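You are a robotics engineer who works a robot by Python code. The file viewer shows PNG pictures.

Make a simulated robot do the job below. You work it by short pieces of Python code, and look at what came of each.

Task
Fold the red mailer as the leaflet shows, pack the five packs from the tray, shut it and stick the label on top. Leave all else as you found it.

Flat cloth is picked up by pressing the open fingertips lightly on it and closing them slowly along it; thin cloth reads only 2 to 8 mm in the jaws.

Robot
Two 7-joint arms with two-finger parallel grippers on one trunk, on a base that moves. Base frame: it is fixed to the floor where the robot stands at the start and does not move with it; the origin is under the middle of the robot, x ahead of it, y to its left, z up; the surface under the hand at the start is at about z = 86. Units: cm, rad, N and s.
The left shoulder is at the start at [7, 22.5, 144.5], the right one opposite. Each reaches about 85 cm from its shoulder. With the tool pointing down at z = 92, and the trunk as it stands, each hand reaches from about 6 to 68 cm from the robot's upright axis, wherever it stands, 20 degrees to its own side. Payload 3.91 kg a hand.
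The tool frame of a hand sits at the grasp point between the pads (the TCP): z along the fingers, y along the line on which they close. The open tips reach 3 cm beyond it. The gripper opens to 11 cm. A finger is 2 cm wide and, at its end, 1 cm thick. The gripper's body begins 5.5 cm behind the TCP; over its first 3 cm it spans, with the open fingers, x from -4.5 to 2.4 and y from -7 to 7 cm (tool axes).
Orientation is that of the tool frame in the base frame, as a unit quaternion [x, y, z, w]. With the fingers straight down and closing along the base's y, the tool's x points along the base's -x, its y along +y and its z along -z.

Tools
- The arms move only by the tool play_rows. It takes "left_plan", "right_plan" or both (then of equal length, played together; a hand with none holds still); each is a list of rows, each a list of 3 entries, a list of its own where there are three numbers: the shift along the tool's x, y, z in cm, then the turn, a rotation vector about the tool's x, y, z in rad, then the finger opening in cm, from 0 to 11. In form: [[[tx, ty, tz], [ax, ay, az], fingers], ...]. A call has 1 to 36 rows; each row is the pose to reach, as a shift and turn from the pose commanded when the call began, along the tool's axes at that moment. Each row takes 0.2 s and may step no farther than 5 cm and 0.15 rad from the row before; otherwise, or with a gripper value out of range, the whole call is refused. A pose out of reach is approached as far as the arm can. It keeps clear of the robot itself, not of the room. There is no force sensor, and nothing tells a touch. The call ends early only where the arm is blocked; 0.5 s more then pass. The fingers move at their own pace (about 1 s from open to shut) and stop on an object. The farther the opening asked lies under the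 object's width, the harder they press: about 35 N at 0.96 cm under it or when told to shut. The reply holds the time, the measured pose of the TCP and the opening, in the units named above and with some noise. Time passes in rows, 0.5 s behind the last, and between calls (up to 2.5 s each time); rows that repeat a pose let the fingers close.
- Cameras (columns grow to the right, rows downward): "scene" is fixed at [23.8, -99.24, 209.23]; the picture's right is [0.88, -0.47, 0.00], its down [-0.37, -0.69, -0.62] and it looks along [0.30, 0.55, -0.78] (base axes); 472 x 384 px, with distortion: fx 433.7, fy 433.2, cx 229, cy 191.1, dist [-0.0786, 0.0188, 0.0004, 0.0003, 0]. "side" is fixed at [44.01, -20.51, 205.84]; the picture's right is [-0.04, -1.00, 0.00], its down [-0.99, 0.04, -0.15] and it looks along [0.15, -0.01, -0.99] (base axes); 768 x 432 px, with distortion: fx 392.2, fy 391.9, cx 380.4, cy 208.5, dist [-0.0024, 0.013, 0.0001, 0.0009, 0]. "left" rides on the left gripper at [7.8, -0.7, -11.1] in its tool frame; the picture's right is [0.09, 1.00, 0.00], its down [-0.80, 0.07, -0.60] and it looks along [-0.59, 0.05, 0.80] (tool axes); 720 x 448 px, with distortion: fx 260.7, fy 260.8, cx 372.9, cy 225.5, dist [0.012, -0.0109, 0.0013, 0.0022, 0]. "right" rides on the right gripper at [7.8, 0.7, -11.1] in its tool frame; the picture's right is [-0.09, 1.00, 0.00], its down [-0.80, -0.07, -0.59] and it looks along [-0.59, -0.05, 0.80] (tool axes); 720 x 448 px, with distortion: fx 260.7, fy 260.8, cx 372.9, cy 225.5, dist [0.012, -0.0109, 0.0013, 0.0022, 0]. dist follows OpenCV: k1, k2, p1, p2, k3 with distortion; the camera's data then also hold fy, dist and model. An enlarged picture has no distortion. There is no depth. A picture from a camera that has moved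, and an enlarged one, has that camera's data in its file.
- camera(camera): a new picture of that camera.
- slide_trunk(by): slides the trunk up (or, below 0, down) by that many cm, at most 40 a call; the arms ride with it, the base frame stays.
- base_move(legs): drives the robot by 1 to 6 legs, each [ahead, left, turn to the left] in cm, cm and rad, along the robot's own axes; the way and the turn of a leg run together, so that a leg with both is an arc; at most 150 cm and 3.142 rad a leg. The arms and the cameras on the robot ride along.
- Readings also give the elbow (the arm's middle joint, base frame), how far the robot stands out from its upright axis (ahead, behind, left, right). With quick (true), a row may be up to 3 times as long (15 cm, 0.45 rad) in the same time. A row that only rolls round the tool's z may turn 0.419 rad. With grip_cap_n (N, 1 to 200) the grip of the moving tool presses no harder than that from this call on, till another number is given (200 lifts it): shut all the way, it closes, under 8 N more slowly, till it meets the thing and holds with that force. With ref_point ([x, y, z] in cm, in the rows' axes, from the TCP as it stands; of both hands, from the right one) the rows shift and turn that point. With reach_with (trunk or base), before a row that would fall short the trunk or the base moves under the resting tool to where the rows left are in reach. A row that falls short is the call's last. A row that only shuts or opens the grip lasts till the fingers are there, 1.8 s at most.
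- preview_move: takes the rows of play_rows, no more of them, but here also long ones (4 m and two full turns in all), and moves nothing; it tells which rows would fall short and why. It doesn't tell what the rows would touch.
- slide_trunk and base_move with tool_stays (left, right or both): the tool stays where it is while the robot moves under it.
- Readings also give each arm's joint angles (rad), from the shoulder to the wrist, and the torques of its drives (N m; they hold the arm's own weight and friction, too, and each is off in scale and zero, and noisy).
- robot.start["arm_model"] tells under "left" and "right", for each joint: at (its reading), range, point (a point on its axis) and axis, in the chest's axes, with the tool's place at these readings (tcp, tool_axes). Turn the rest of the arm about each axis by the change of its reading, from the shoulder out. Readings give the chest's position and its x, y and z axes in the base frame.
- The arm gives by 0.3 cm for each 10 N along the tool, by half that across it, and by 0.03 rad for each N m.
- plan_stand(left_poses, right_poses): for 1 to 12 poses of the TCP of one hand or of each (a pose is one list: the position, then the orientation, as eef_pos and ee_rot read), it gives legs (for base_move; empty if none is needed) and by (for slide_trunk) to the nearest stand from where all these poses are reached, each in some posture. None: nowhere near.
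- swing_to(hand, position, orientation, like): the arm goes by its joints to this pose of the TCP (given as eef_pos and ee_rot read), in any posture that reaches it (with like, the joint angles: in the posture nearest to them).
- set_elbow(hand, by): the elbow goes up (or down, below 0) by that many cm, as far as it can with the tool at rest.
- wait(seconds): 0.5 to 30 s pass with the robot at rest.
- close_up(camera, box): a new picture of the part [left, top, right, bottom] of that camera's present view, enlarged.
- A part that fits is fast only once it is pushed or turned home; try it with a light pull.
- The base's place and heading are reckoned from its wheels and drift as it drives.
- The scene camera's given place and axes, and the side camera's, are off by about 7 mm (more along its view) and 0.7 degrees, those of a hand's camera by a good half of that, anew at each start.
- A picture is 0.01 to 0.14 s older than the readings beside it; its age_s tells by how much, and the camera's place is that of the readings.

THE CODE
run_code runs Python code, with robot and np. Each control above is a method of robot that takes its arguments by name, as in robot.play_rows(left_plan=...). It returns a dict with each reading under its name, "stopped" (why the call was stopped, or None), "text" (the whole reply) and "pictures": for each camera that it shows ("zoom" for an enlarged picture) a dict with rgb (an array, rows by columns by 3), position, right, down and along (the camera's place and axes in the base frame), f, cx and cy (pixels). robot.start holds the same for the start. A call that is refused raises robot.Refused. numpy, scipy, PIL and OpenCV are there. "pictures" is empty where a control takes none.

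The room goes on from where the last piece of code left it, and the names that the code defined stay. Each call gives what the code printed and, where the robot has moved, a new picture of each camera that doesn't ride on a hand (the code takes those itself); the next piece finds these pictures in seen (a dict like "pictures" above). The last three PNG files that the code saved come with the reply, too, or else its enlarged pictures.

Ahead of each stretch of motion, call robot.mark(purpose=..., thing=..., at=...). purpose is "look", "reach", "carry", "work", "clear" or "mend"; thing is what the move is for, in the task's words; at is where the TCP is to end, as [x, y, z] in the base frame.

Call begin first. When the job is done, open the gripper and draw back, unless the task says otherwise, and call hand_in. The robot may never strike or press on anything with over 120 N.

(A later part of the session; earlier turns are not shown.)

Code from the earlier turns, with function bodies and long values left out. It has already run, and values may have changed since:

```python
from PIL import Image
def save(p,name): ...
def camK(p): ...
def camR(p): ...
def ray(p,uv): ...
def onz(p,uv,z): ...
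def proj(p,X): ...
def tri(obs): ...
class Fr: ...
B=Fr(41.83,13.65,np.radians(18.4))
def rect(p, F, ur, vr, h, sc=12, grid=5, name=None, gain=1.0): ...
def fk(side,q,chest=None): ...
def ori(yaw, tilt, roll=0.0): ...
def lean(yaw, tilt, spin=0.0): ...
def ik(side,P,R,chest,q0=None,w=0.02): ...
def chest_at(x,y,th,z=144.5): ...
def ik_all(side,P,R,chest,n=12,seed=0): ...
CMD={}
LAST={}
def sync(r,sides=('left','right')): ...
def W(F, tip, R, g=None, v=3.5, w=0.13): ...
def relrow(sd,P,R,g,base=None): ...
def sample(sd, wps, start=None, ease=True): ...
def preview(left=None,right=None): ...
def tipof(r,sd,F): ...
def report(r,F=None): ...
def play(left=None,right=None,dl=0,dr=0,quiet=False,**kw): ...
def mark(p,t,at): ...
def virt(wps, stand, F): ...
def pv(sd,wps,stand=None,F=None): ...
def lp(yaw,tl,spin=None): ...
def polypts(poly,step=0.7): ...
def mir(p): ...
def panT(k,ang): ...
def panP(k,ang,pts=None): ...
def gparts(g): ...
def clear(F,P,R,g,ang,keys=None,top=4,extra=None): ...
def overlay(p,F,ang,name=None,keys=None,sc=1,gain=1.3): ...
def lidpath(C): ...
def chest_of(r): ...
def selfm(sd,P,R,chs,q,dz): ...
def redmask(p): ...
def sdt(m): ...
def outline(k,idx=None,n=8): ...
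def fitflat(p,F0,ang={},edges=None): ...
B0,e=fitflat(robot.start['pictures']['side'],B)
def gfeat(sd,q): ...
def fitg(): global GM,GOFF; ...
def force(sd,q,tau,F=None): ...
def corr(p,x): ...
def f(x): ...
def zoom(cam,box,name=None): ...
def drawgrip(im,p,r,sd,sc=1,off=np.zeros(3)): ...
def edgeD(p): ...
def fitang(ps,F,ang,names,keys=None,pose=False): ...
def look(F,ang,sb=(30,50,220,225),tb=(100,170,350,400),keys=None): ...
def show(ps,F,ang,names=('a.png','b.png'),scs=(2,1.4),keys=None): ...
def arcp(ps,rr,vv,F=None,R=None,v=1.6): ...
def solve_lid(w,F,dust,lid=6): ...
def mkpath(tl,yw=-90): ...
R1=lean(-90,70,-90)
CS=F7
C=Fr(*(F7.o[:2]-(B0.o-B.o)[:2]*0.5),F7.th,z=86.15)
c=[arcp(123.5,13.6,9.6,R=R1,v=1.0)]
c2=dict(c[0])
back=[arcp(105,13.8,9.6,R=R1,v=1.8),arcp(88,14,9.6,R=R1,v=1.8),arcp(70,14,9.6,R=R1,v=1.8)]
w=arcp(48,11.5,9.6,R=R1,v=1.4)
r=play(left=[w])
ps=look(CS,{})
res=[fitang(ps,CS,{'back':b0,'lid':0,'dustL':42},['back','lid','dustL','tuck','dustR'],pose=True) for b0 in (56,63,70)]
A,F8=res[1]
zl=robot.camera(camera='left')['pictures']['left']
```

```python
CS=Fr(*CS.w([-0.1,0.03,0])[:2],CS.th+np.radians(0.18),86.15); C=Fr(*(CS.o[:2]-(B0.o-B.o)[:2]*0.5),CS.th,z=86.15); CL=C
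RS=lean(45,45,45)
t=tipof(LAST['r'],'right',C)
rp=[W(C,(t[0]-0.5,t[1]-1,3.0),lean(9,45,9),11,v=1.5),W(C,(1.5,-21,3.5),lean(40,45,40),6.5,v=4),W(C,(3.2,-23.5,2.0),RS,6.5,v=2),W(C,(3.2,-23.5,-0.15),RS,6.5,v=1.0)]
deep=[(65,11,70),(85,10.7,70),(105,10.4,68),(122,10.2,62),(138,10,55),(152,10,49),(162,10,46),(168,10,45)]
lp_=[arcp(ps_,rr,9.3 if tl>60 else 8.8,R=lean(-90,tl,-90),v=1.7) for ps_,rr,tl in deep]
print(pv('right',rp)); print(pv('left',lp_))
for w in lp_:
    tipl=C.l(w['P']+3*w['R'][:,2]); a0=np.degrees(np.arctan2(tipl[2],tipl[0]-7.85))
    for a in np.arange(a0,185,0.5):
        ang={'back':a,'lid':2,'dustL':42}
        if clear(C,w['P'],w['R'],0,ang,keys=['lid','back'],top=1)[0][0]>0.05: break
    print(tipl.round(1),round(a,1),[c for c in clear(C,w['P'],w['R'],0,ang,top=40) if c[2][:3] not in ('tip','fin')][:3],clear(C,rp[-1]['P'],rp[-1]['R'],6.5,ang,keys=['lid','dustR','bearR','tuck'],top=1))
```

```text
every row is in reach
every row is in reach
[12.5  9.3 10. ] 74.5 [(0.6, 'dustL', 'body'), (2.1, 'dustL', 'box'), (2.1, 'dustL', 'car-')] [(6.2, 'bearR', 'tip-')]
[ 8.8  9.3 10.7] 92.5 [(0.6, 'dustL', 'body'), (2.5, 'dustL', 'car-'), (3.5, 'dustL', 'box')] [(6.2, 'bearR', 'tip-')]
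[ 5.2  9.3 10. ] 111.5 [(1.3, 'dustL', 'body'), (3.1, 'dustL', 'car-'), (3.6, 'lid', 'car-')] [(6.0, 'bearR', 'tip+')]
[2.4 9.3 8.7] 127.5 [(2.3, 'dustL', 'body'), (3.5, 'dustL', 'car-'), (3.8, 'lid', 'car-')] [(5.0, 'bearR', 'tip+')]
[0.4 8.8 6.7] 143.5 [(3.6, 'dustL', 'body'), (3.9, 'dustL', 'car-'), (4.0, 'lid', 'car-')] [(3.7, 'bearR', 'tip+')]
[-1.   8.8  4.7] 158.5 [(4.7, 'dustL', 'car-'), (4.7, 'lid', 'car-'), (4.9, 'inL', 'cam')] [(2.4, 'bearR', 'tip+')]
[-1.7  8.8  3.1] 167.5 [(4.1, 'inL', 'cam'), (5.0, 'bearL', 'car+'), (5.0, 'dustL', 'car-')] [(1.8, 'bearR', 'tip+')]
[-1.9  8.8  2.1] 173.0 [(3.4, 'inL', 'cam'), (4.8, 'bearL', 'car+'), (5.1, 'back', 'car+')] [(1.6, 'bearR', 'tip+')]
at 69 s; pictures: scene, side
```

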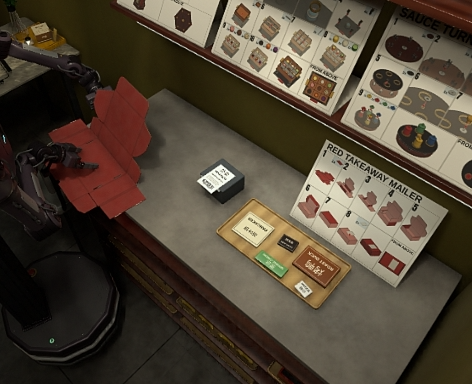

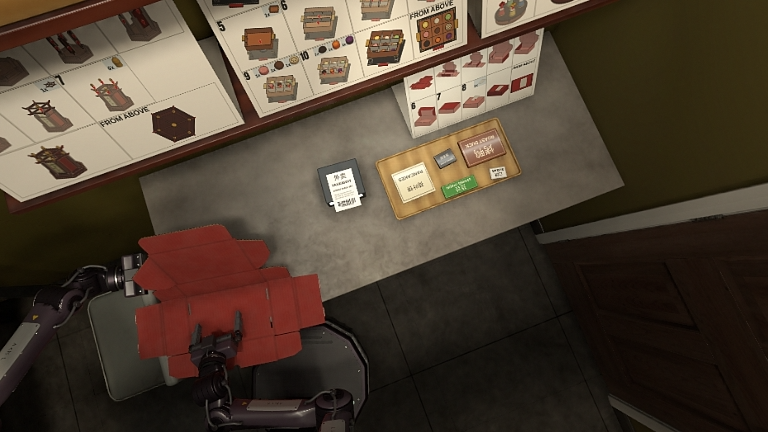

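```python
mark('reach','red mailer',rp[-1])
r=play(right=rp); print(force('right',r['right_joint angles'],r['right_joint torques']))
ps=look(CS,{}); A,F8=fitang(ps,CS,{'back':57,'lid':1,'dustL':42},['back','lid','dustL'],pose=True)
if np.linalg.norm(F8.o-CS.o)<0.7 and abs(F8.th-CS.th)<0.03:
    mark('work','red mailer back wall',lp_[-1])
    r=play(left=lp_[:5]); print(force('left',r['left_joint angles'],r['left_joint torques']))
    ps=look(CS,{}); A,F8=fitang(ps,CS,{'back':140,'lid':4,'dustL':42},['back','lid'],pose=True)
show(ps,F8,A)
```

```text
left tip [15.66  9.25  8.48] dev [-0.01 -0.27 -0.08] drot [-0.005 -0.001 -0.002] g 0.02 elbow [-11.  38.  38.] 
    q [1.019, 1.108, -1.625, 1.286, -0.372, 1.045, 0.644] tau [12.63, 4.92, 4.92, 0.76, 0.66, 1.14, 0.0]
right tip [  3.53 -23.26   0.87] dev [0.29 0.2  0.96] drot [ 0.017 -0.021  0.   ] g 6.51 elbow [-34. -55.  30.] 
    q [0.18, 1.012, -0.86, 1.943, -0.414, -0.244, 0.764] tau [1.06, 6.98, 0.07, -1.3, -1.69, -1.52, -0.27]
t 71.8 stopped None chest z 132.49 base [-4.42, 12.3, -0.004]
[  0.1   1.6 -19.6]
{'back': 55.6, 'lid': 0.6, 'dustL': 41.7} [-0.26 -0.25 -0.02] inl 0.57
left tip [0.41 8.93 6.98] dev [-0.02  0.14  0.28] drot [-0.006 -0.004  0.003] g 0.02 elbow [-20.  44.  44.] 
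    q [0.88, 1.492, -1.609, 1.941, -0.407, 0.555, 0.567] tau [4.05, 4.62, 2.57, 3.65, -0.19, 0.71, 0.0]
right tip [  3.56 -23.27   0.87] dev [0.32 0.2  0.96] drot [ 0.017 -0.021  0.   ] g 6.5 elbow [-34. -55.  30.] 
    q [0.18, 1.011, -0.86, 1.939, -0.414, -0.243, 0.763] tau [1.77, 6.97, -0.06, -0.81, -1.92, -1.5, -0.27]
t 74.4 stopped None chest z 132.57 base [-4.42, 12.31, -0.004]
[-3.3 -2.5 -6. ]
{'back': 136.5, 'lid': 10.8, 'dustL': 42.0} [-0.72 -0.37  1.04] inl 0.37
at 75 s; pictures: scene, side, a.png, b.png
```

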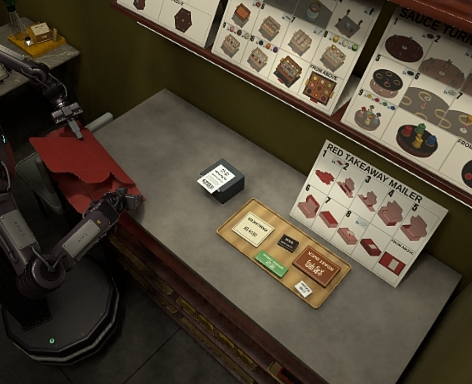

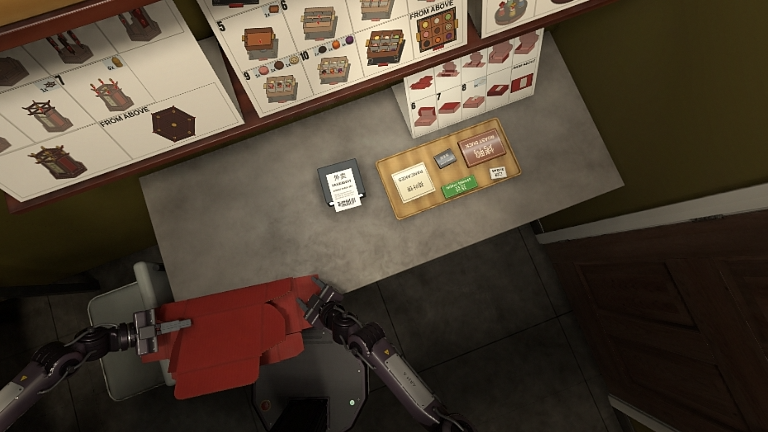

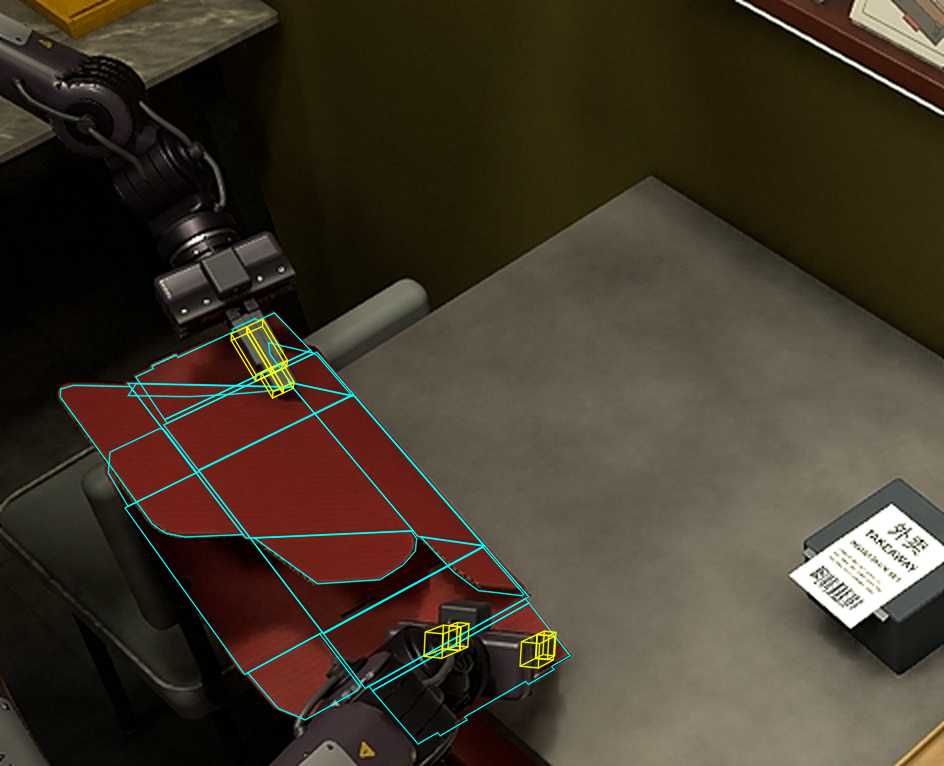

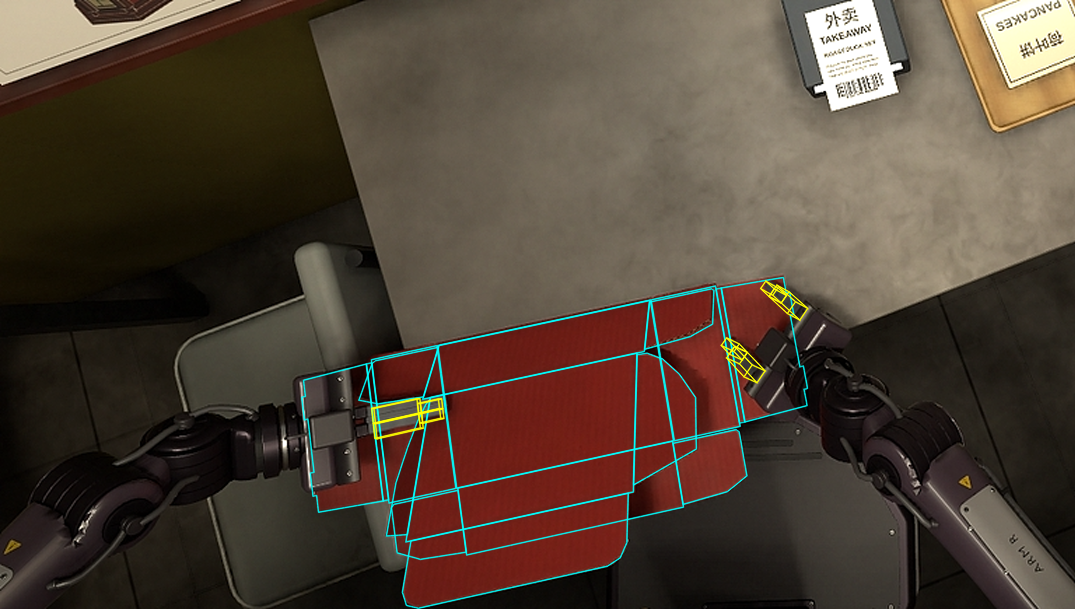

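```python
C1=Fr(*(F8.o[:2]-(B0.o-B.o)[:2]*0.5),F8.th,z=86.15)
w=arcp(150,9.3,8.8,F=C1,R=lean(-90,50,-90),v=1.0)
r=play(left=[w]); print(force('left',r['left_joint angles'],r['left_joint torques']))
ps=look(CS,{}); A,F9=fitang(ps,F8,{'back':146,'lid':14,'dustL':42},['back','lid'],pose=True)
show(ps,F9,A)
zl=robot.camera(camera='left')['pictures']['left']; Image.fromarray(np.clip(zl['rgb'][::-1,::-1]*1.0,0,255).astype('uint8')).save('c.png')
```

```text
left tip [-1.28  8.25  5.15] dev [-0.2  -0.15  0.46] drot [-0.015 -0.01  -0.008] g 0.02 elbow [-20.  44.  43.] 
    q [0.857, 1.489, -1.623, 1.993, -0.41, 0.428, 0.56] tau [3.1, 6.18, 1.72, -0.57, -0.55, -1.59, 0.01]
right tip [  3.44 -23.35   0.75] dev [0.19 0.12 0.84] drot [ 0.017 -0.021  0.   ] g 6.5 elbow [-34. -55.  30.] 
    q [0.182, 1.009, -0.86, 1.937, -0.415, -0.243, 0.763] tau [2.45, 6.28, 0.02, -1.41, -1.93, -1.49, -0.24]
t 76.2 stopped None chest z 132.63 base [-4.42, 12.3, -0.004]
[  1.7   0.1 -16. ]
{'back': 141.2, 'lid': 41.9, 'dustL': 42.0} [-0.09 -0.08  0.01] inl 0.39
at 77 s; pictures: scene, side, a.png, b.png, c.png
```

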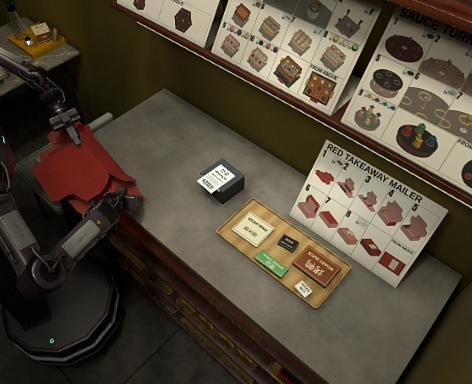

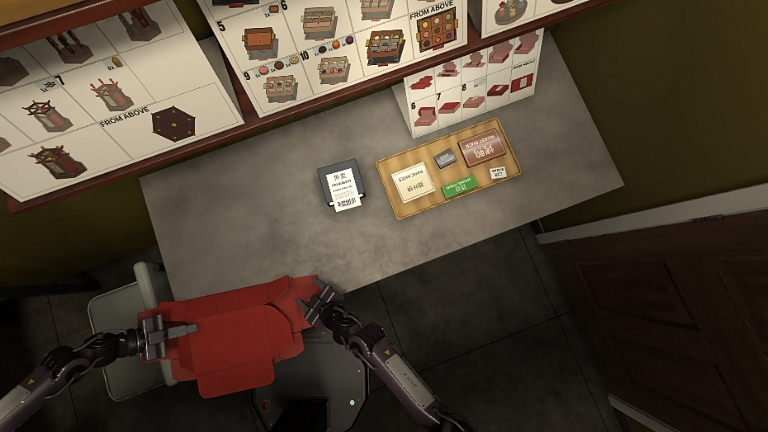

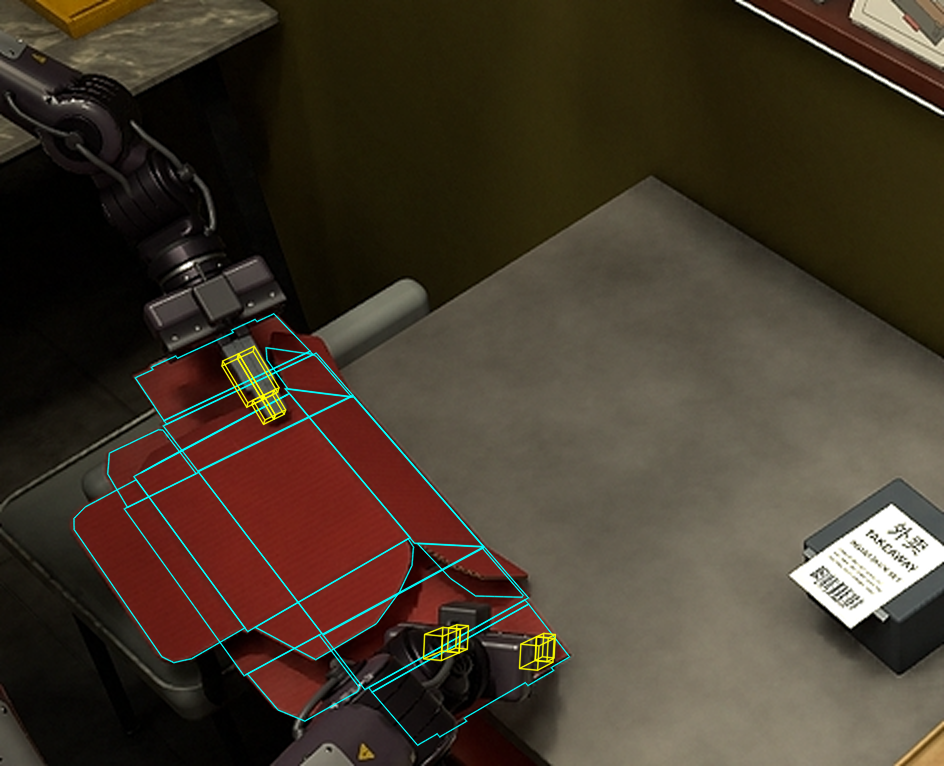

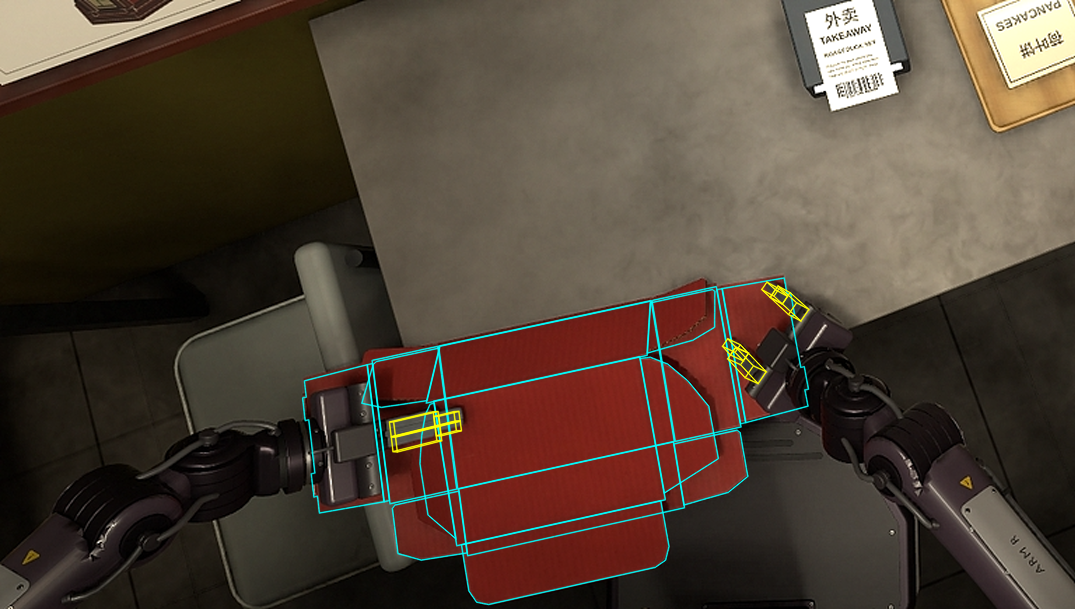

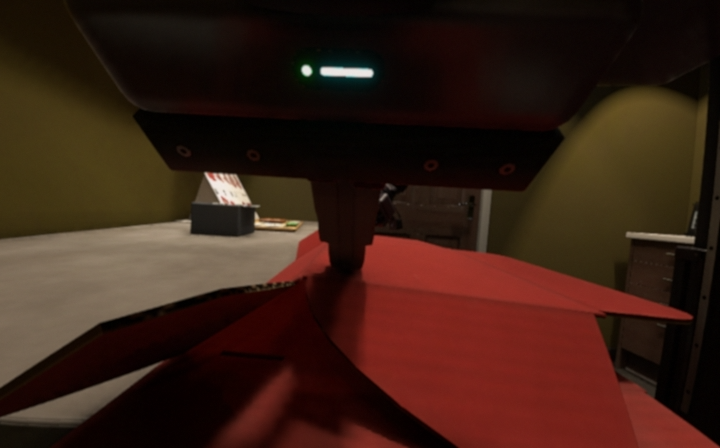

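```python
rel=[arcp(138,10,8.8,F=C1,R=lean(-90,55,-90),v=1.2),arcp(120,10.3,9.0,F=C1,R=lean(-90,62,-90),v=1.8),arcp(100,10.5,9.2,F=C1,R=lean(-90,66,-90),v=2),arcp(80,10.7,9.3,F=C1,R=lean(-90,68,-90),v=2),arcp(56,11,9.5,F=C1,R=lean(-90,68,-90),v=2)]
print(pv('left',rel)); mark('clear','red mailer back wall',rel[-1])
r=play(left=rel); print(force('left',r['left_joint angles'],r['left_joint torques']))
ps=look(CS,{})
res=[fitang(ps,F9,{'back':b0,'lid':l0,'dustL':38},['back','lid','dustL','bearL','bearR'],pose=True) for b0,l0 in ((60,12),(68,16),(72,20))]
A,F10=res[1]; show(ps,F10,A)
zl=robot.camera(camera='left')['pictures']['left']; Image.fromarray(np.clip(zl['rgb'][::-1,::-1]*1.0,0,255).astype('uint8')).save('c.png')
```

```text
every row is in reach
left tip [12.89  9.42  9.07] dev [-0.22  0.04 -0.04] drot [0.002 0.001 0.002] g 0.02 elbow [-13.  40.  40.] 
    q [0.983, 1.22, -1.59, 1.463, -0.37, 0.935, 0.66] tau [10.43, 6.2, 5.43, 1.65, 0.86, 0.9, 0.04]
right tip [  3.54 -23.28   0.74] dev [0.3  0.18 0.83] drot [ 0.016 -0.021  0.002] g 6.5 elbow [-34. -55.  30.] 
    q [0.18, 1.012, -0.86, 1.941, -0.412, -0.244, 0.763] tau [1.57, 6.24, -0.2, -1.21, -1.89, -1.42, -0.31]
t 79.8 stopped None chest z 132.49 base [-4.42, 12.3, -0.004]
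[-1.1  1.1 -1.2]
{'back': 77.9, 'lid': 19.0, 'dustL': 32.7, 'bearL': -4.9, 'bearR': -3.5} [-0.    0.07  0.13] inl 0.56
{'back': 78.3, 'lid': 18.4, 'dustL': -9.7, 'bearL': -5.5, 'bearR': -3.9} [-0.02  0.07  0.21] inl 0.54
{'back': 78.2, 'lid': 30.2, 'dustL': 19.5, 'bearL': -5.2, 'bearR': -3.7} [-0.01  0.05  0.16] inl 0.46
at 80 s; pictures: scene, side, a.png, b.png, c.png
```

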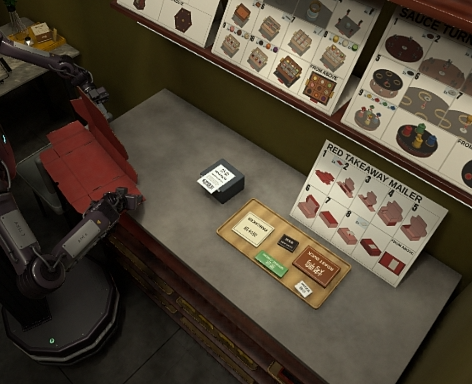

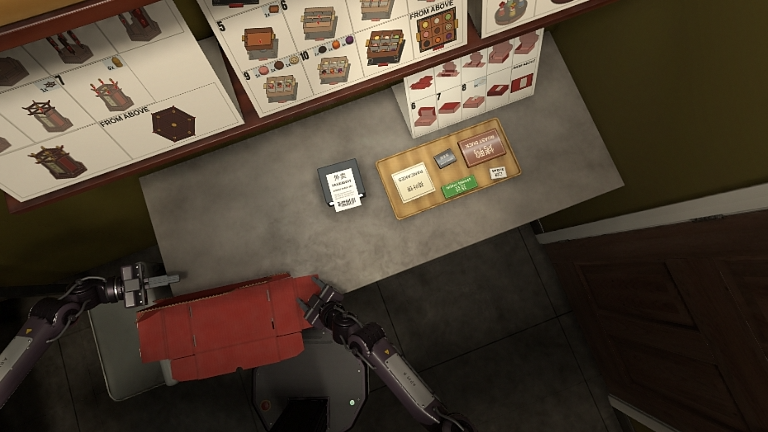

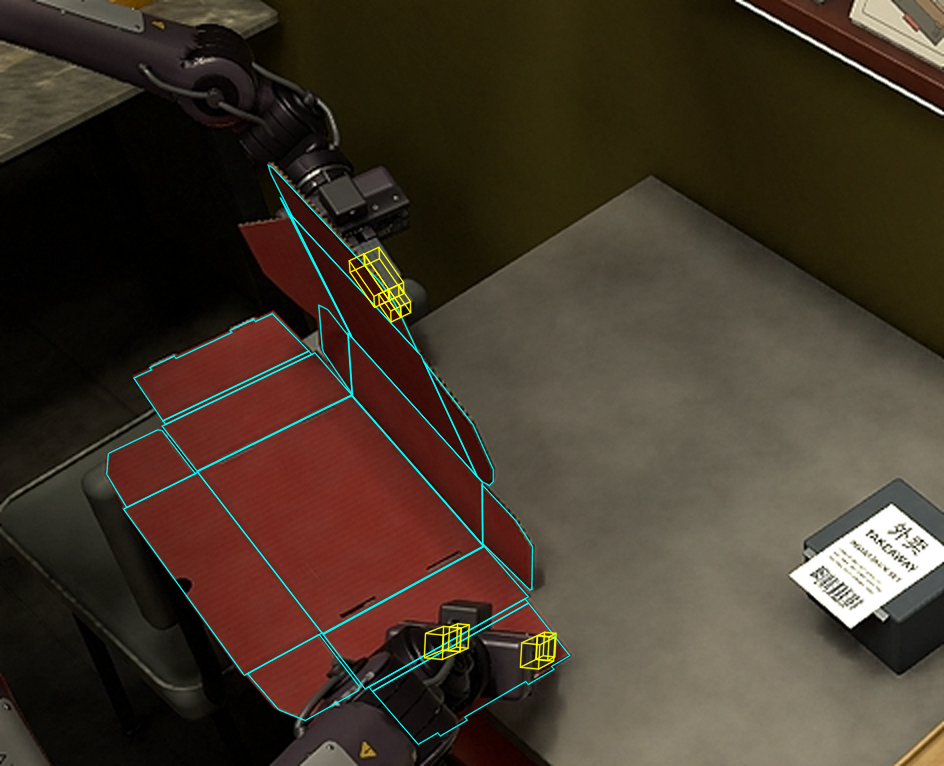

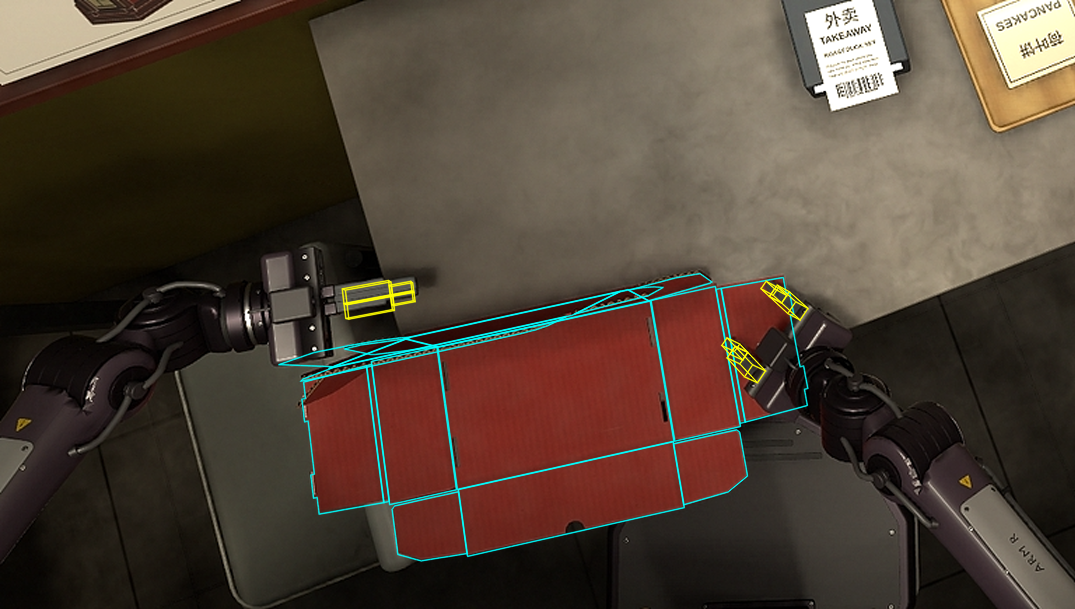

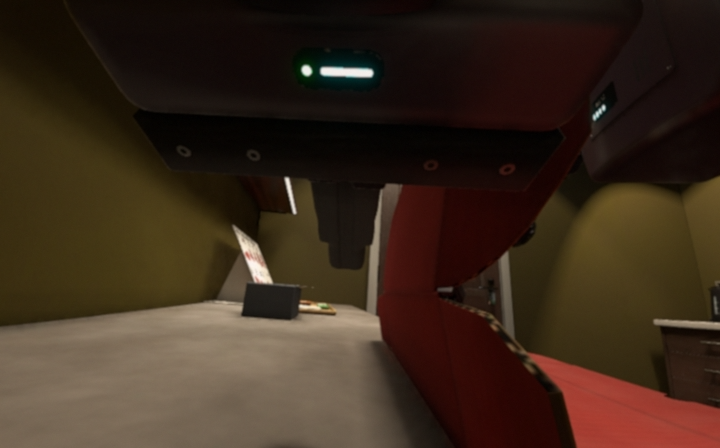

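```python
CS=F10; C=Fr(*(CS.o[:2]-(B0.o-B.o)[:2]*0.5),CS.th,z=86.15); ANG={'back':78,'lid':19,'dustL':33,'bearL':-5,'bearR':-4}
print('C in B',B.l(C.o).round(2),np.degrees(C.th-B.th))
for v in (12,0,-12,-24,-35):
    us=np.linspace(-15,5,201); d=B.l(C.w(np.c_[us,np.full(201,v),np.zeros(201)]))[:,0]+11.75; print('table edge at v',v,us[np.argmin(np.abs(d))].round(1))
print('chair',C.l(B.w([19,38.8,-5])).round(1),C.l(B.w([-18,40,-5])).round(1),'robot',C.l([-4.42,12.3,86]).round(1))
def pvz(sd,wps,dz):
    return pv(sd,[dict(w,P=w['P']-np.array([0,0,dz])) for w in wps])
V0=lean(0,0,0)
Lh=[W(C,(13,20,11),lean(-90,60,-85),0),W(C,(3,22,12),lean(-90,42,-60),4),W(C,(-1.5,15,9),lean(-90,20,-25),9),W(C,(-0.3,6,3),V0,9),W(C,(-0.3,6,-0.5),V0,9)]
def fwp(phi,r=5.2,off=1.1,v=-6):
    a=np.radians(phi); return (-7.85-r*np.cos(a)-off*np.sin(a),v,0.1+r*np.sin(a)-off*np.cos(a))
RF=lean(0,45,0)
Rf=[W(C,(0,-24,4),lean(35,45,35),5),W(C,(-14,-16,5),lean(10,45,10),0),W(C,(-18.5,-6,0.8),RF,0),W(C,(-13,-6,-4.2),RF,0),W(C,(-12.6,-6,0),RF,0)]+[W(C,fwp(p),RF,0) for p in (45,70,95,115,136)]
RE=lean(80,47,0)
Re=[W(C,(-13,-10,4.5),lean(20,45,0),0),W(C,(-12,-17,4),RE,0),W(C,(-3,-13,4),RE,0),W(C,(-3,-9,4),RE,0),W(C,(0,-22,5),RE,0),W(C,(11.5,-22,5),RE,0),W(C,(11,-17,4),RE,0),W(C,(3,-13,4),RE,0),W(C,(3.5,-9,4),RE,0)]
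RV=lean(90,45,0)
Rs=[W(C,(-5.5,-34,0),RV,7),W(C,(-5.5,-27,-6),RV,7),W(C,(-3,-20,7),RV,7),W(C,(-2,-10,5.5),RV,7),W(C,(-2,-12,3.3),V0,0)]
for dz in (0,6,12):
    print(dz,pvz('left',Lh,dz)); print(dz,pvz('right',Rf+Re+Rs,dz))
for w in Lh: print(clear(C,w['P'],w['R'],w['g'],ANG,top=3))
```

```text
C in B [-6.73 13.21  0.15] -8.475835415823173
table edge at v 12 -6.9
table edge at v 0 -5.1
table edge at v -12 -3.3
table edge at v -24 -1.5
table edge at v -35 0.1
chair [21.7 29.1 -5.2] [-15.1  24.8  -5.2] robot [-37.2  -5.4  -0.2]
0 every row is in reach
0 right: row 3 (row 3: the arm would meet the robot's body; short by 5.1 cm and 0.07 rad; another posture of the arm reaches the last pose
6 every row is in reach
6 right: row 3 (row 3: the arm would meet the robot's body; short by 4.6 cm and 0.07 rad; another posture of the arm reaches the last pose
12 every row is in reach
12 right: row 3 (row 3: the arm would meet the robot's body; short by 3.1 cm and 0.035 rad; another posture of the arm reaches the last pose
[(5.3, 'bearL', 'tip-'), (5.8, 'bearL', 'tip+'), (6.7, 'bearL', 'fin-')]
[(5.3, 'dustL', 'tip-'), (5.8, 'dustL', 'tip+'), (6.3, 'dustL', 'fin-')]
[(1.7, 'dustL', 'box'), (3.8, 'dustL', 'body'), (5.3, 'dustL', 'car+')]
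[(1.2, 'tuck', 'drum'), (1.5, 'dustL', 'drum'), (2.0, 'lid', 'drum')]
[(-0.3, 'base', 'tip-'), (-0.2, 'base', 'tip+'), (0.7, 'outL', 'tip+')]
at 80 s; pictures: scene, side
```

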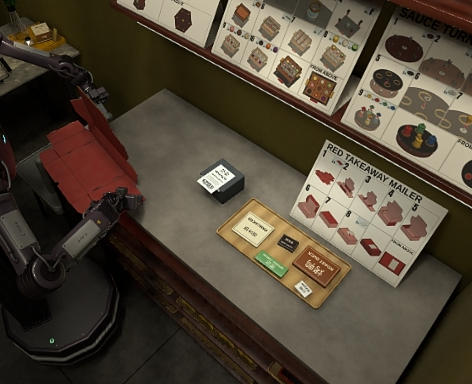

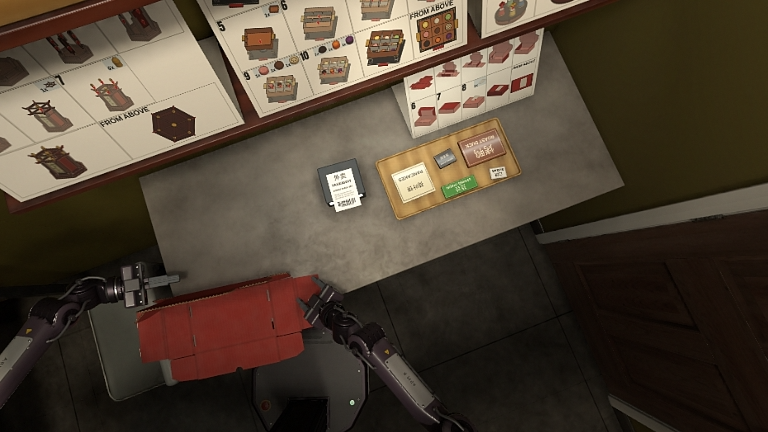

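```python
def gcloud(P,R,g):
    out=[]
    for n,b in gparts(g).items():
        ax=[np.linspace(lo,hi,max(2,int((hi-lo)/1.2)+1)) for lo,hi in b]; X=np.array(np.meshgrid(*ax)).reshape(3,-1).T
        if n=='drum': X=X[np.hypot(X[:,0],X[:,1])<6.5]
        out.append(X)
    return P+np.concatenate(out)@R.T
RF=lean(32,45,20)
Rf=[W(C,(1.5,-24,4),lean(42,45,40),5,v=2),W(C,(-12,-18,5),lean(35,45,25),0),W(C,(-16.6,-9.8,1.5),RF,0),W(C,(-16.0,-9.4,-1.6),RF,0,v=2),W(C,(-13,-7.2,-4.4),RF,0,v=2),W(C,(-12.6,-7,0),RF,0,v=1.5)]+[W(C,fwp(p,off=1.2,v=-7),RF,0,v=1.5) for p in (45,70,95,115,135)]
for dz in (0,6): print(dz,pvz('right',Rf+Re+Rs,dz))
LC={'Lhand':gcloud(Lh[-1]['P'],Lh[-1]['R'],9)}
for w in Rf[:5]: print(clear(C,w['P'],w['R'],w['g'],ANG,top=2))
for w in Rf[5:]:
    tipl=C.l(w['P']+3*w['R'][:,2]); a0=np.degrees(np.arctan2(tipl[2],-7.85-tipl[0]))
    for a in np.arange(a0,170,0.5):
        ang=dict(ANG,front=a)
        if clear(C,w['P'],w['R'],0,ang,keys=['front'],top=1)[0][0]>0.0: break
    print(tipl.round(1),round(a,1),clear(C,w['P'],w['R'],0,ang,top=3),clear(C,w['P'],w['R'],0,ang,keys=['base'],extra=LC,top=1),clear(C,Lh[-1]['P'],Lh[-1]['R'],9,ang,keys=['front','fearL','lid','dustL','tuck'],top=2))
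```

```text
0 every row is in reach
6 every row is in reach
[(3.1, 'inR', 'tip-'), (3.3, 'inR', 'tip+')]
[(4.1, 'fearR', 'tip-'), (4.2, 'fearR', 'tip+')]
[(1.7, 'front', 'tip-'), (2.1, 'front', 'tip+')]
[(0.7, 'front', 'tip-'), (0.9, 'front', 'fin-')]
[(0.1, 'front', 'fin-'), (0.4, 'front', 'fin+')]
[-12.6  -7.    0. ] 30.5 [(0.1, 'front', 'fin-'), (0.4, 'front', 'fin+'), (0.9, 'front', 'tip-')] [(3.7, 'base', 'tip-')] [(1.5, 'dustL', 'drum'), (1.5, 'tuck', 'drum')]
[-12.4  -7.    2.9] 47.4 [(0.1, 'front', 'fin-'), (0.2, 'front', 'tip-'), (0.4, 'front', 'fin+')] [(4.8, 'base', 'tip-')] [(1.5, 'dustL', 'drum'), (1.5, 'tuck', 'drum')]
[-10.8  -7.    4.6] 70.1 [(0.1, 'front', 'tip-'), (0.4, 'front', 'tip+'), (0.5, 'front', 'fin-')] [(4.9, 'base', 'tip-')] [(1.5, 'dustL', 'drum'), (1.5, 'tuck', 'drum')]
[-8.6 -7.   5.4] 91.2 [(0.1, 'front', 'tip-'), (0.2, 'front', 'tip+'), (0.8, 'front', 'fin-')] [(4.6, 'base', 'tip-')] [(1.5, 'dustL', 'drum'), (1.5, 'tuck', 'drum')]
[-6.7 -7.   5.3] 110.3 [(0.1, 'front', 'tip-'), (0.4, 'front', 'tip+'), (1.3, 'front', 'fin-')] [(4.4, 'base', 'tip-')] [(1.5, 'dustL', 'drum'), (1.5, 'tuck', 'drum')]
[-5.  -7.   4.6] 126.9 [(0.1, 'front', 'tip-'), (0.4, 'front', 'tip+'), (1.5, 'front', 'fin-')] [(3.7, 'base', 'tip-')] [(1.5, 'dustL', 'drum'), (1.5, 'tuck', 'drum')]
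at 80 s; pictures: scene, side
```

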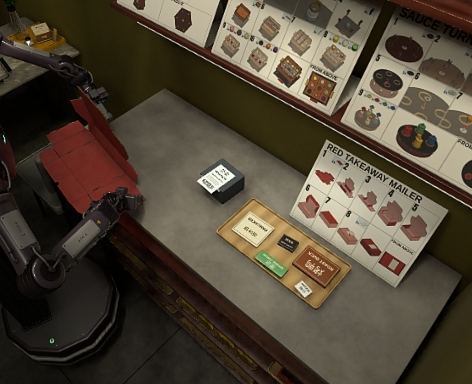

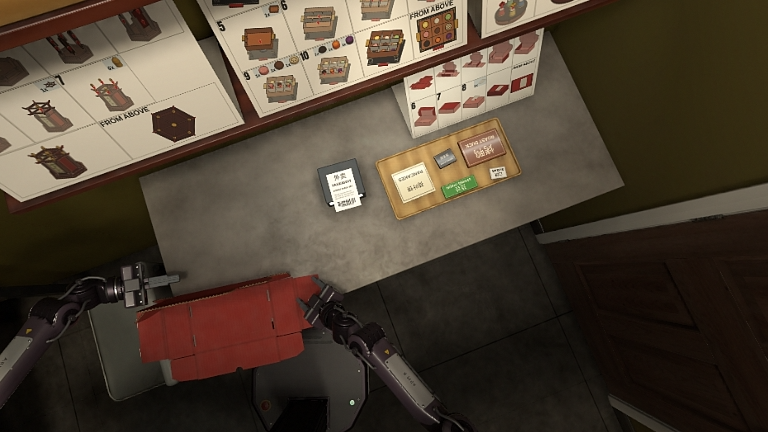

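```python
Lh=[W(C,(13,20,11),lean(-90,60,-85),0,v=3),W(C,(3,22,12),lean(-90,42,-60),4),W(C,(-2.2,15,9),lean(-90,20,-25),9),W(C,(-0.6,5.7,3),V0,9,v=3),W(C,(-0.3,5.7,-0.5),V0,9,v=1.2)]
mark('reach','red mailer base',Lh[-1])
r=play(left=Lh); print(force('left',r['left_joint angles'],r['left_joint torques']))
ps=look(CS,{}); A,F11=fitang(ps,CS,ANG,['back','lid'],pose=True); show(ps,F11,A)
```

```text
left tip [-0.33  5.53  0.13] dev [-0.04 -0.17  0.63] drot [ 0.002 -0.004 -0.003] g 8.97 elbow [-3. 33. 38.] 
    q [1.171, 0.838, -1.73, 1.991, -1.248, -0.429, 2.847] tau [7.71, 0.26, 2.4, 0.15, 0.78, -0.34, 0.06]
right tip [  3.64 -23.17   0.94] dev [ 0.08 -0.01  1.03] drot [ 0.017 -0.021  0.002] g 6.51 elbow [-34. -53.  30.] 
    q [0.18, 1.005, -0.864, 1.93, -0.412, -0.239, 0.757] tau [2.38, 6.23, 0.1, -1.49, -1.89, -1.53, -0.23]
t 84.6 stopped None chest z 132.84 base [-4.42, 12.31, -0.004]
[  2.7  -3.  -17.6]
{'back': 77.7, 'lid': 16.2, 'dustL': 33.0, 'bearL': -5.0, 'bearR': -4.0} [-0.04  0.08  0.46] inl 0.42
at 85 s; pictures: scene, side, a.png, b.png
```

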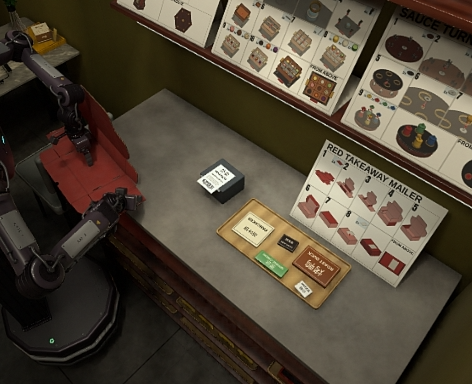

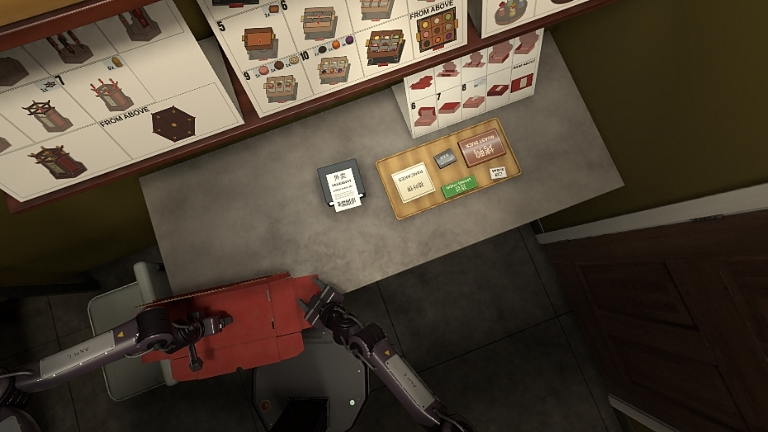

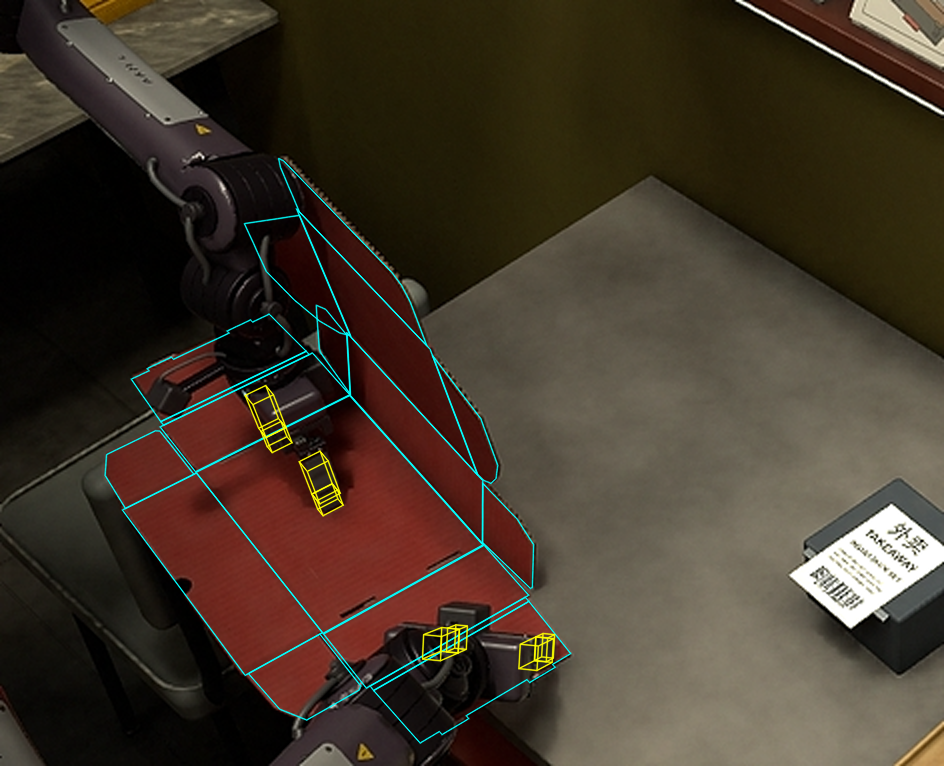

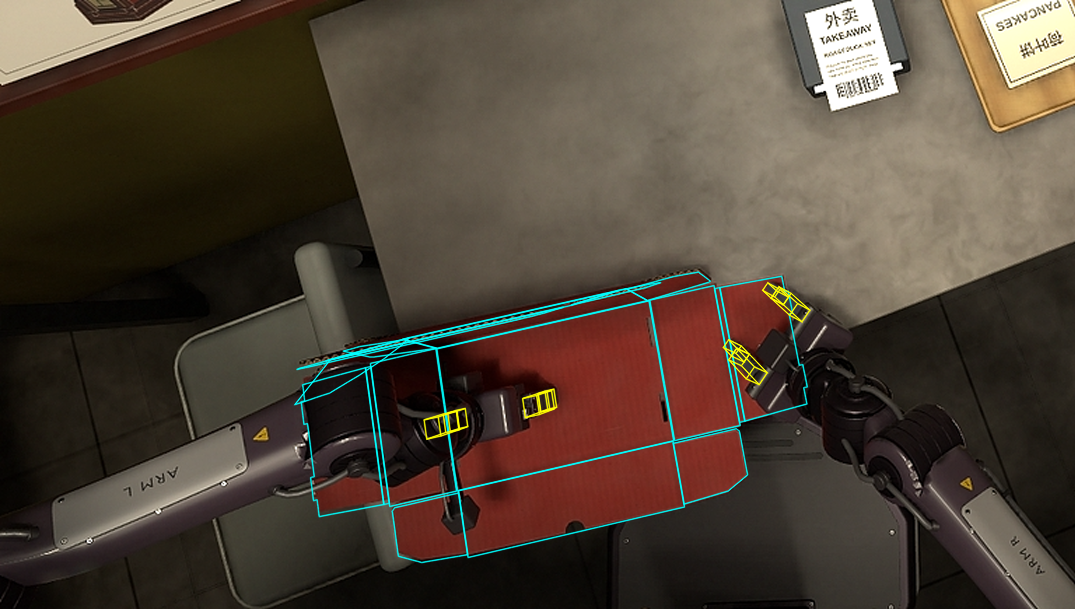

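```python
Rf=[W(C,(1.5,-24,4),lean(42,45,40),5,v=2),W(C,(-12,-18,5),lean(35,45,25),0),W(C,(-16.8,-9.9,1.5),RF,0,v=3),W(C,(-16.3,-9.5,-1.8),RF,0,v=2),W(C,(-13,-7.2,-4.6),RF,0,v=2)]
Rf2=[W(C,(-12.6,-7,0),RF,0,v=1.6)]+[W(C,fwp(p,r=5.4,off=1.2,v=-7),RF,0,v=1.3) for p in (45,70,95,115,130,144)]
Rf2[-1]['v']=0.8
print(pv('right',Rf+Rf2))
mark('reach','red mailer front wall',Rf[-1]); r=play(right=Rf,quiet=True)
if not r['stopped']:
    mark('work','red mailer front wall',Rf2[-1]); r=play(right=Rf2); print(force('right',r['right_joint angles'],r['right_joint torques']),force('left',r['left_joint angles'],r['left_joint torques']))
ANG.update(lid=16)
ps=look(CS,{}); A,F11=fitang(ps,CS,dict(ANG,front=134),['front','back','lid'],pose=True); show(ps,F11,A)
zl=robot.camera(camera='left')['pictures']['left']; overlay(zl,C,A,'c.png',keys=['front','fearL','fearR','base'],gain=1)
```

```text
every row is in reach
left tip [-0.16  5.43  0.16] dev [ 0.12 -0.27  0.66] drot [-0.    -0.004  0.013] g 9.01 elbow [-3. 33. 38.] 
    q [1.176, 0.838, -1.724, 1.998, -1.258, -0.426, 2.871] tau [6.51, 0.68, 1.43, 0.66, 0.08, -0.06, -0.51]
right tip [-4.35 -7.07  4.23] dev [-0.14 -0.1  -0.02] drot [0.004 0.003 0.008] g 0.0 elbow [-40. -43.  20.] 
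    q [-0.188, 0.583, -1.002, 2.196, 0.23, -0.85, 0.391] tau [8.16, -1.78, 2.41, 8.6, 0.84, 1.13, -0.21]
t 92.1 stopped None chest z 132.44 base [-4.42, 12.3, -0.004]
[5.1 0.1 0.9] [  0.5  -1.  -16.8]
{'back': 76.6, 'lid': 17.4, 'dustL': 33.0, 'bearL': -5.0, 'bearR': -4.0, 'front': 134.5} [ 0.3  -0.1   1.09] inl 0.41
at 92 s; pictures: scene, side, a.png, b.png, c.png
```

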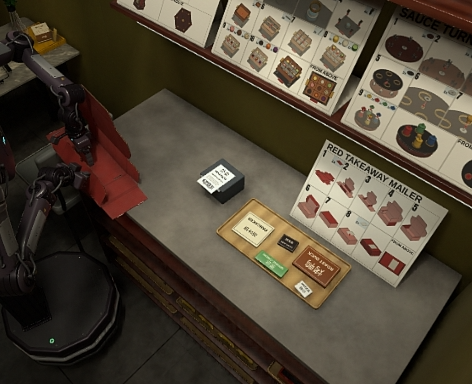

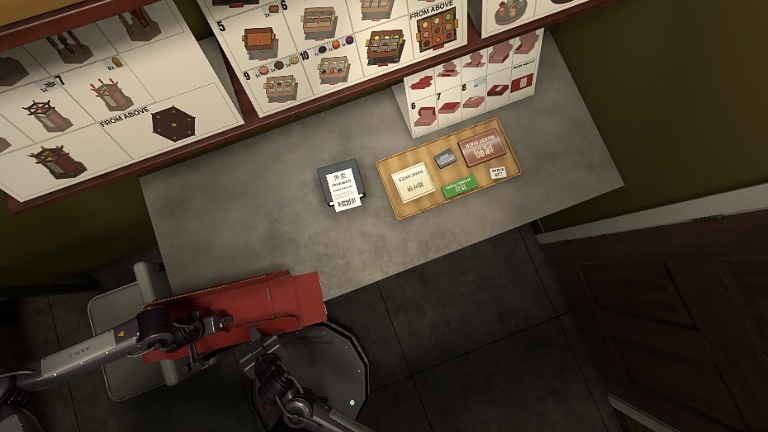

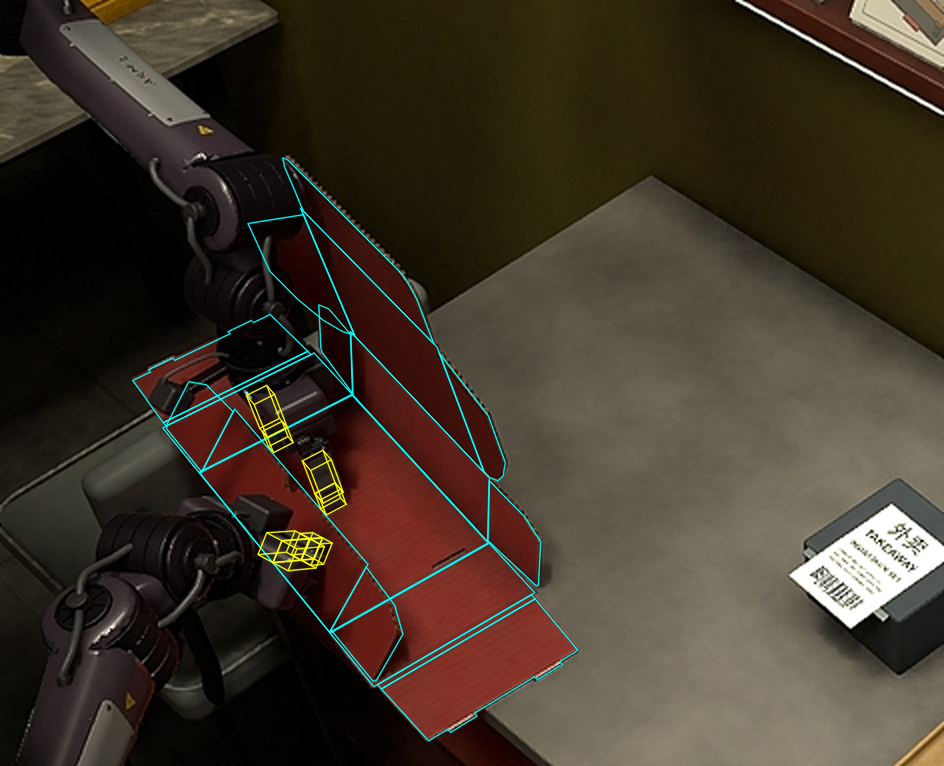

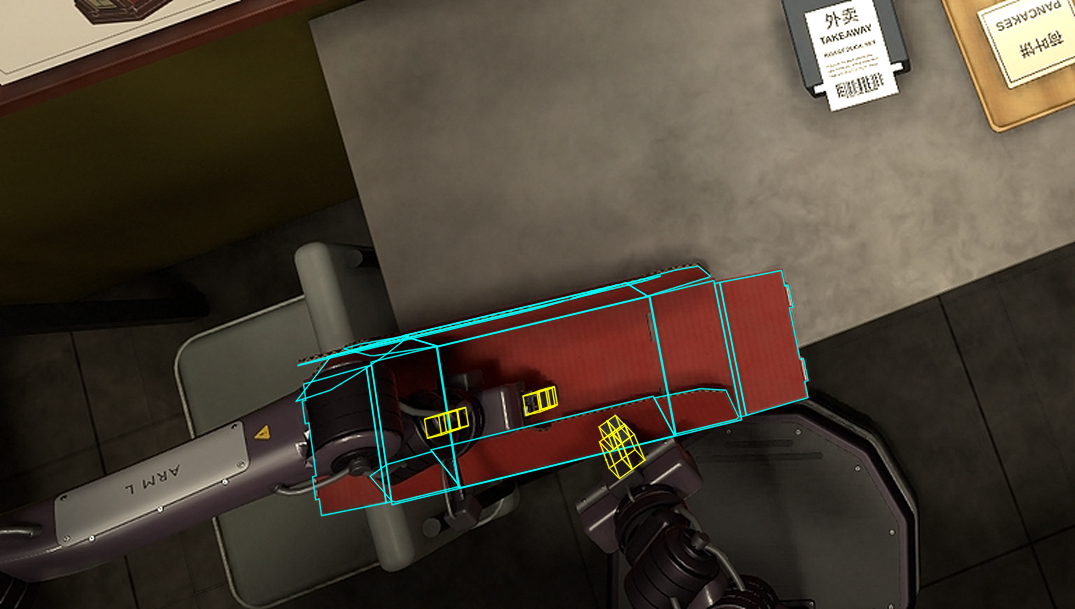

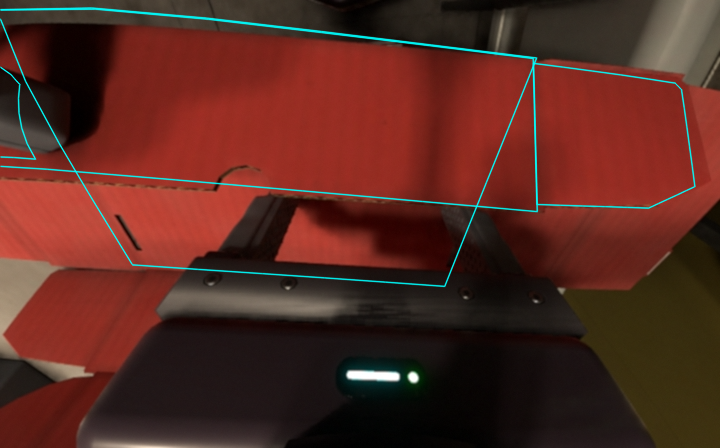

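```python
CS=F11; C=Fr(*(CS.o[:2]-(B0.o-B.o)[:2]*0.5),CS.th,z=86.15)
w=dict(P=CMD['right'][0]+C.R@np.array([0.35,0,-0.45]),R=CMD['right'][1],g=0,v=0.3,w=.1)
r=play(right=[w],quiet=True); print(force('right',r['right_joint angles'],r['right_joint torques']))
ps=look(CS,{}); A,F12=fitang(ps,CS,dict(A,front=138),['front'],pose=True)
RE=lean(75,48,10)
rel=[W(C,fwp(120,5.4,1.2,-7),RF,0,v=1.5),W(C,fwp(92,5.4,1.2,-7),RF,0,v=1.8),W(C,(-12.3,-8.5,4.2),lean(40,45,18),0,v=2.2),W(C,(-12.6,-17,3.6),RE,0,v=2.5)]
print(pv('right',rel)); mark('reach','red mailer ear',rel[-1])
r=play(right=rel)
ps=look(CS,{}); A,F12=fitang(ps,CS,dict(A,front=75),['front','back','lid','fearR','bearR'],pose=True); show(ps,F12,A)
```

```text
[ 7.3  1.2 -2. ]
{'back': 76.6, 'lid': 17.4, 'dustL': 33.0, 'bearL': -5.0, 'bearR': -4.0, 'front': 139.1} [0.01 0.   0.08] inl 0.43
every row is in reach
left tip [-0.36  5.53  0.15] dev [ 0.13 -0.28  0.65] drot [-0.    -0.004  0.013] g 9.01 elbow [-3. 33. 38.] 
    q [1.176, 0.841, -1.724, 2.002, -1.258, -0.428, 2.871] tau [6.38, 0.18, 1.63, 0.81, 0.27, -0.01, -0.45]
right tip [-12.26 -17.13   3.23] dev [ 0.33 -0.14 -0.39] drot [ 0.005 -0.008  0.003] g 0.0 elbow [-40. -54.  32.] 
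    q [-0.12, 1.136, -0.648, 2.175, -0.698, -0.042, 1.55] tau [7.34, 5.01, 3.1, 5.11, 0.42, 0.38, -0.06]
t 95.6 stopped None chest z 132.42 base [-4.42, 12.3, -0.004]
{'back': 76.1, 'lid': 18.2, 'dustL': 33.0, 'bearL': -5.0, 'bearR': -3.0, 'front': 69.6, 'fearR': -0.7} [0.03 0.03 0.1 ] inl 0.5
at 96 s; pictures: scene, side, a.png, b.png
```

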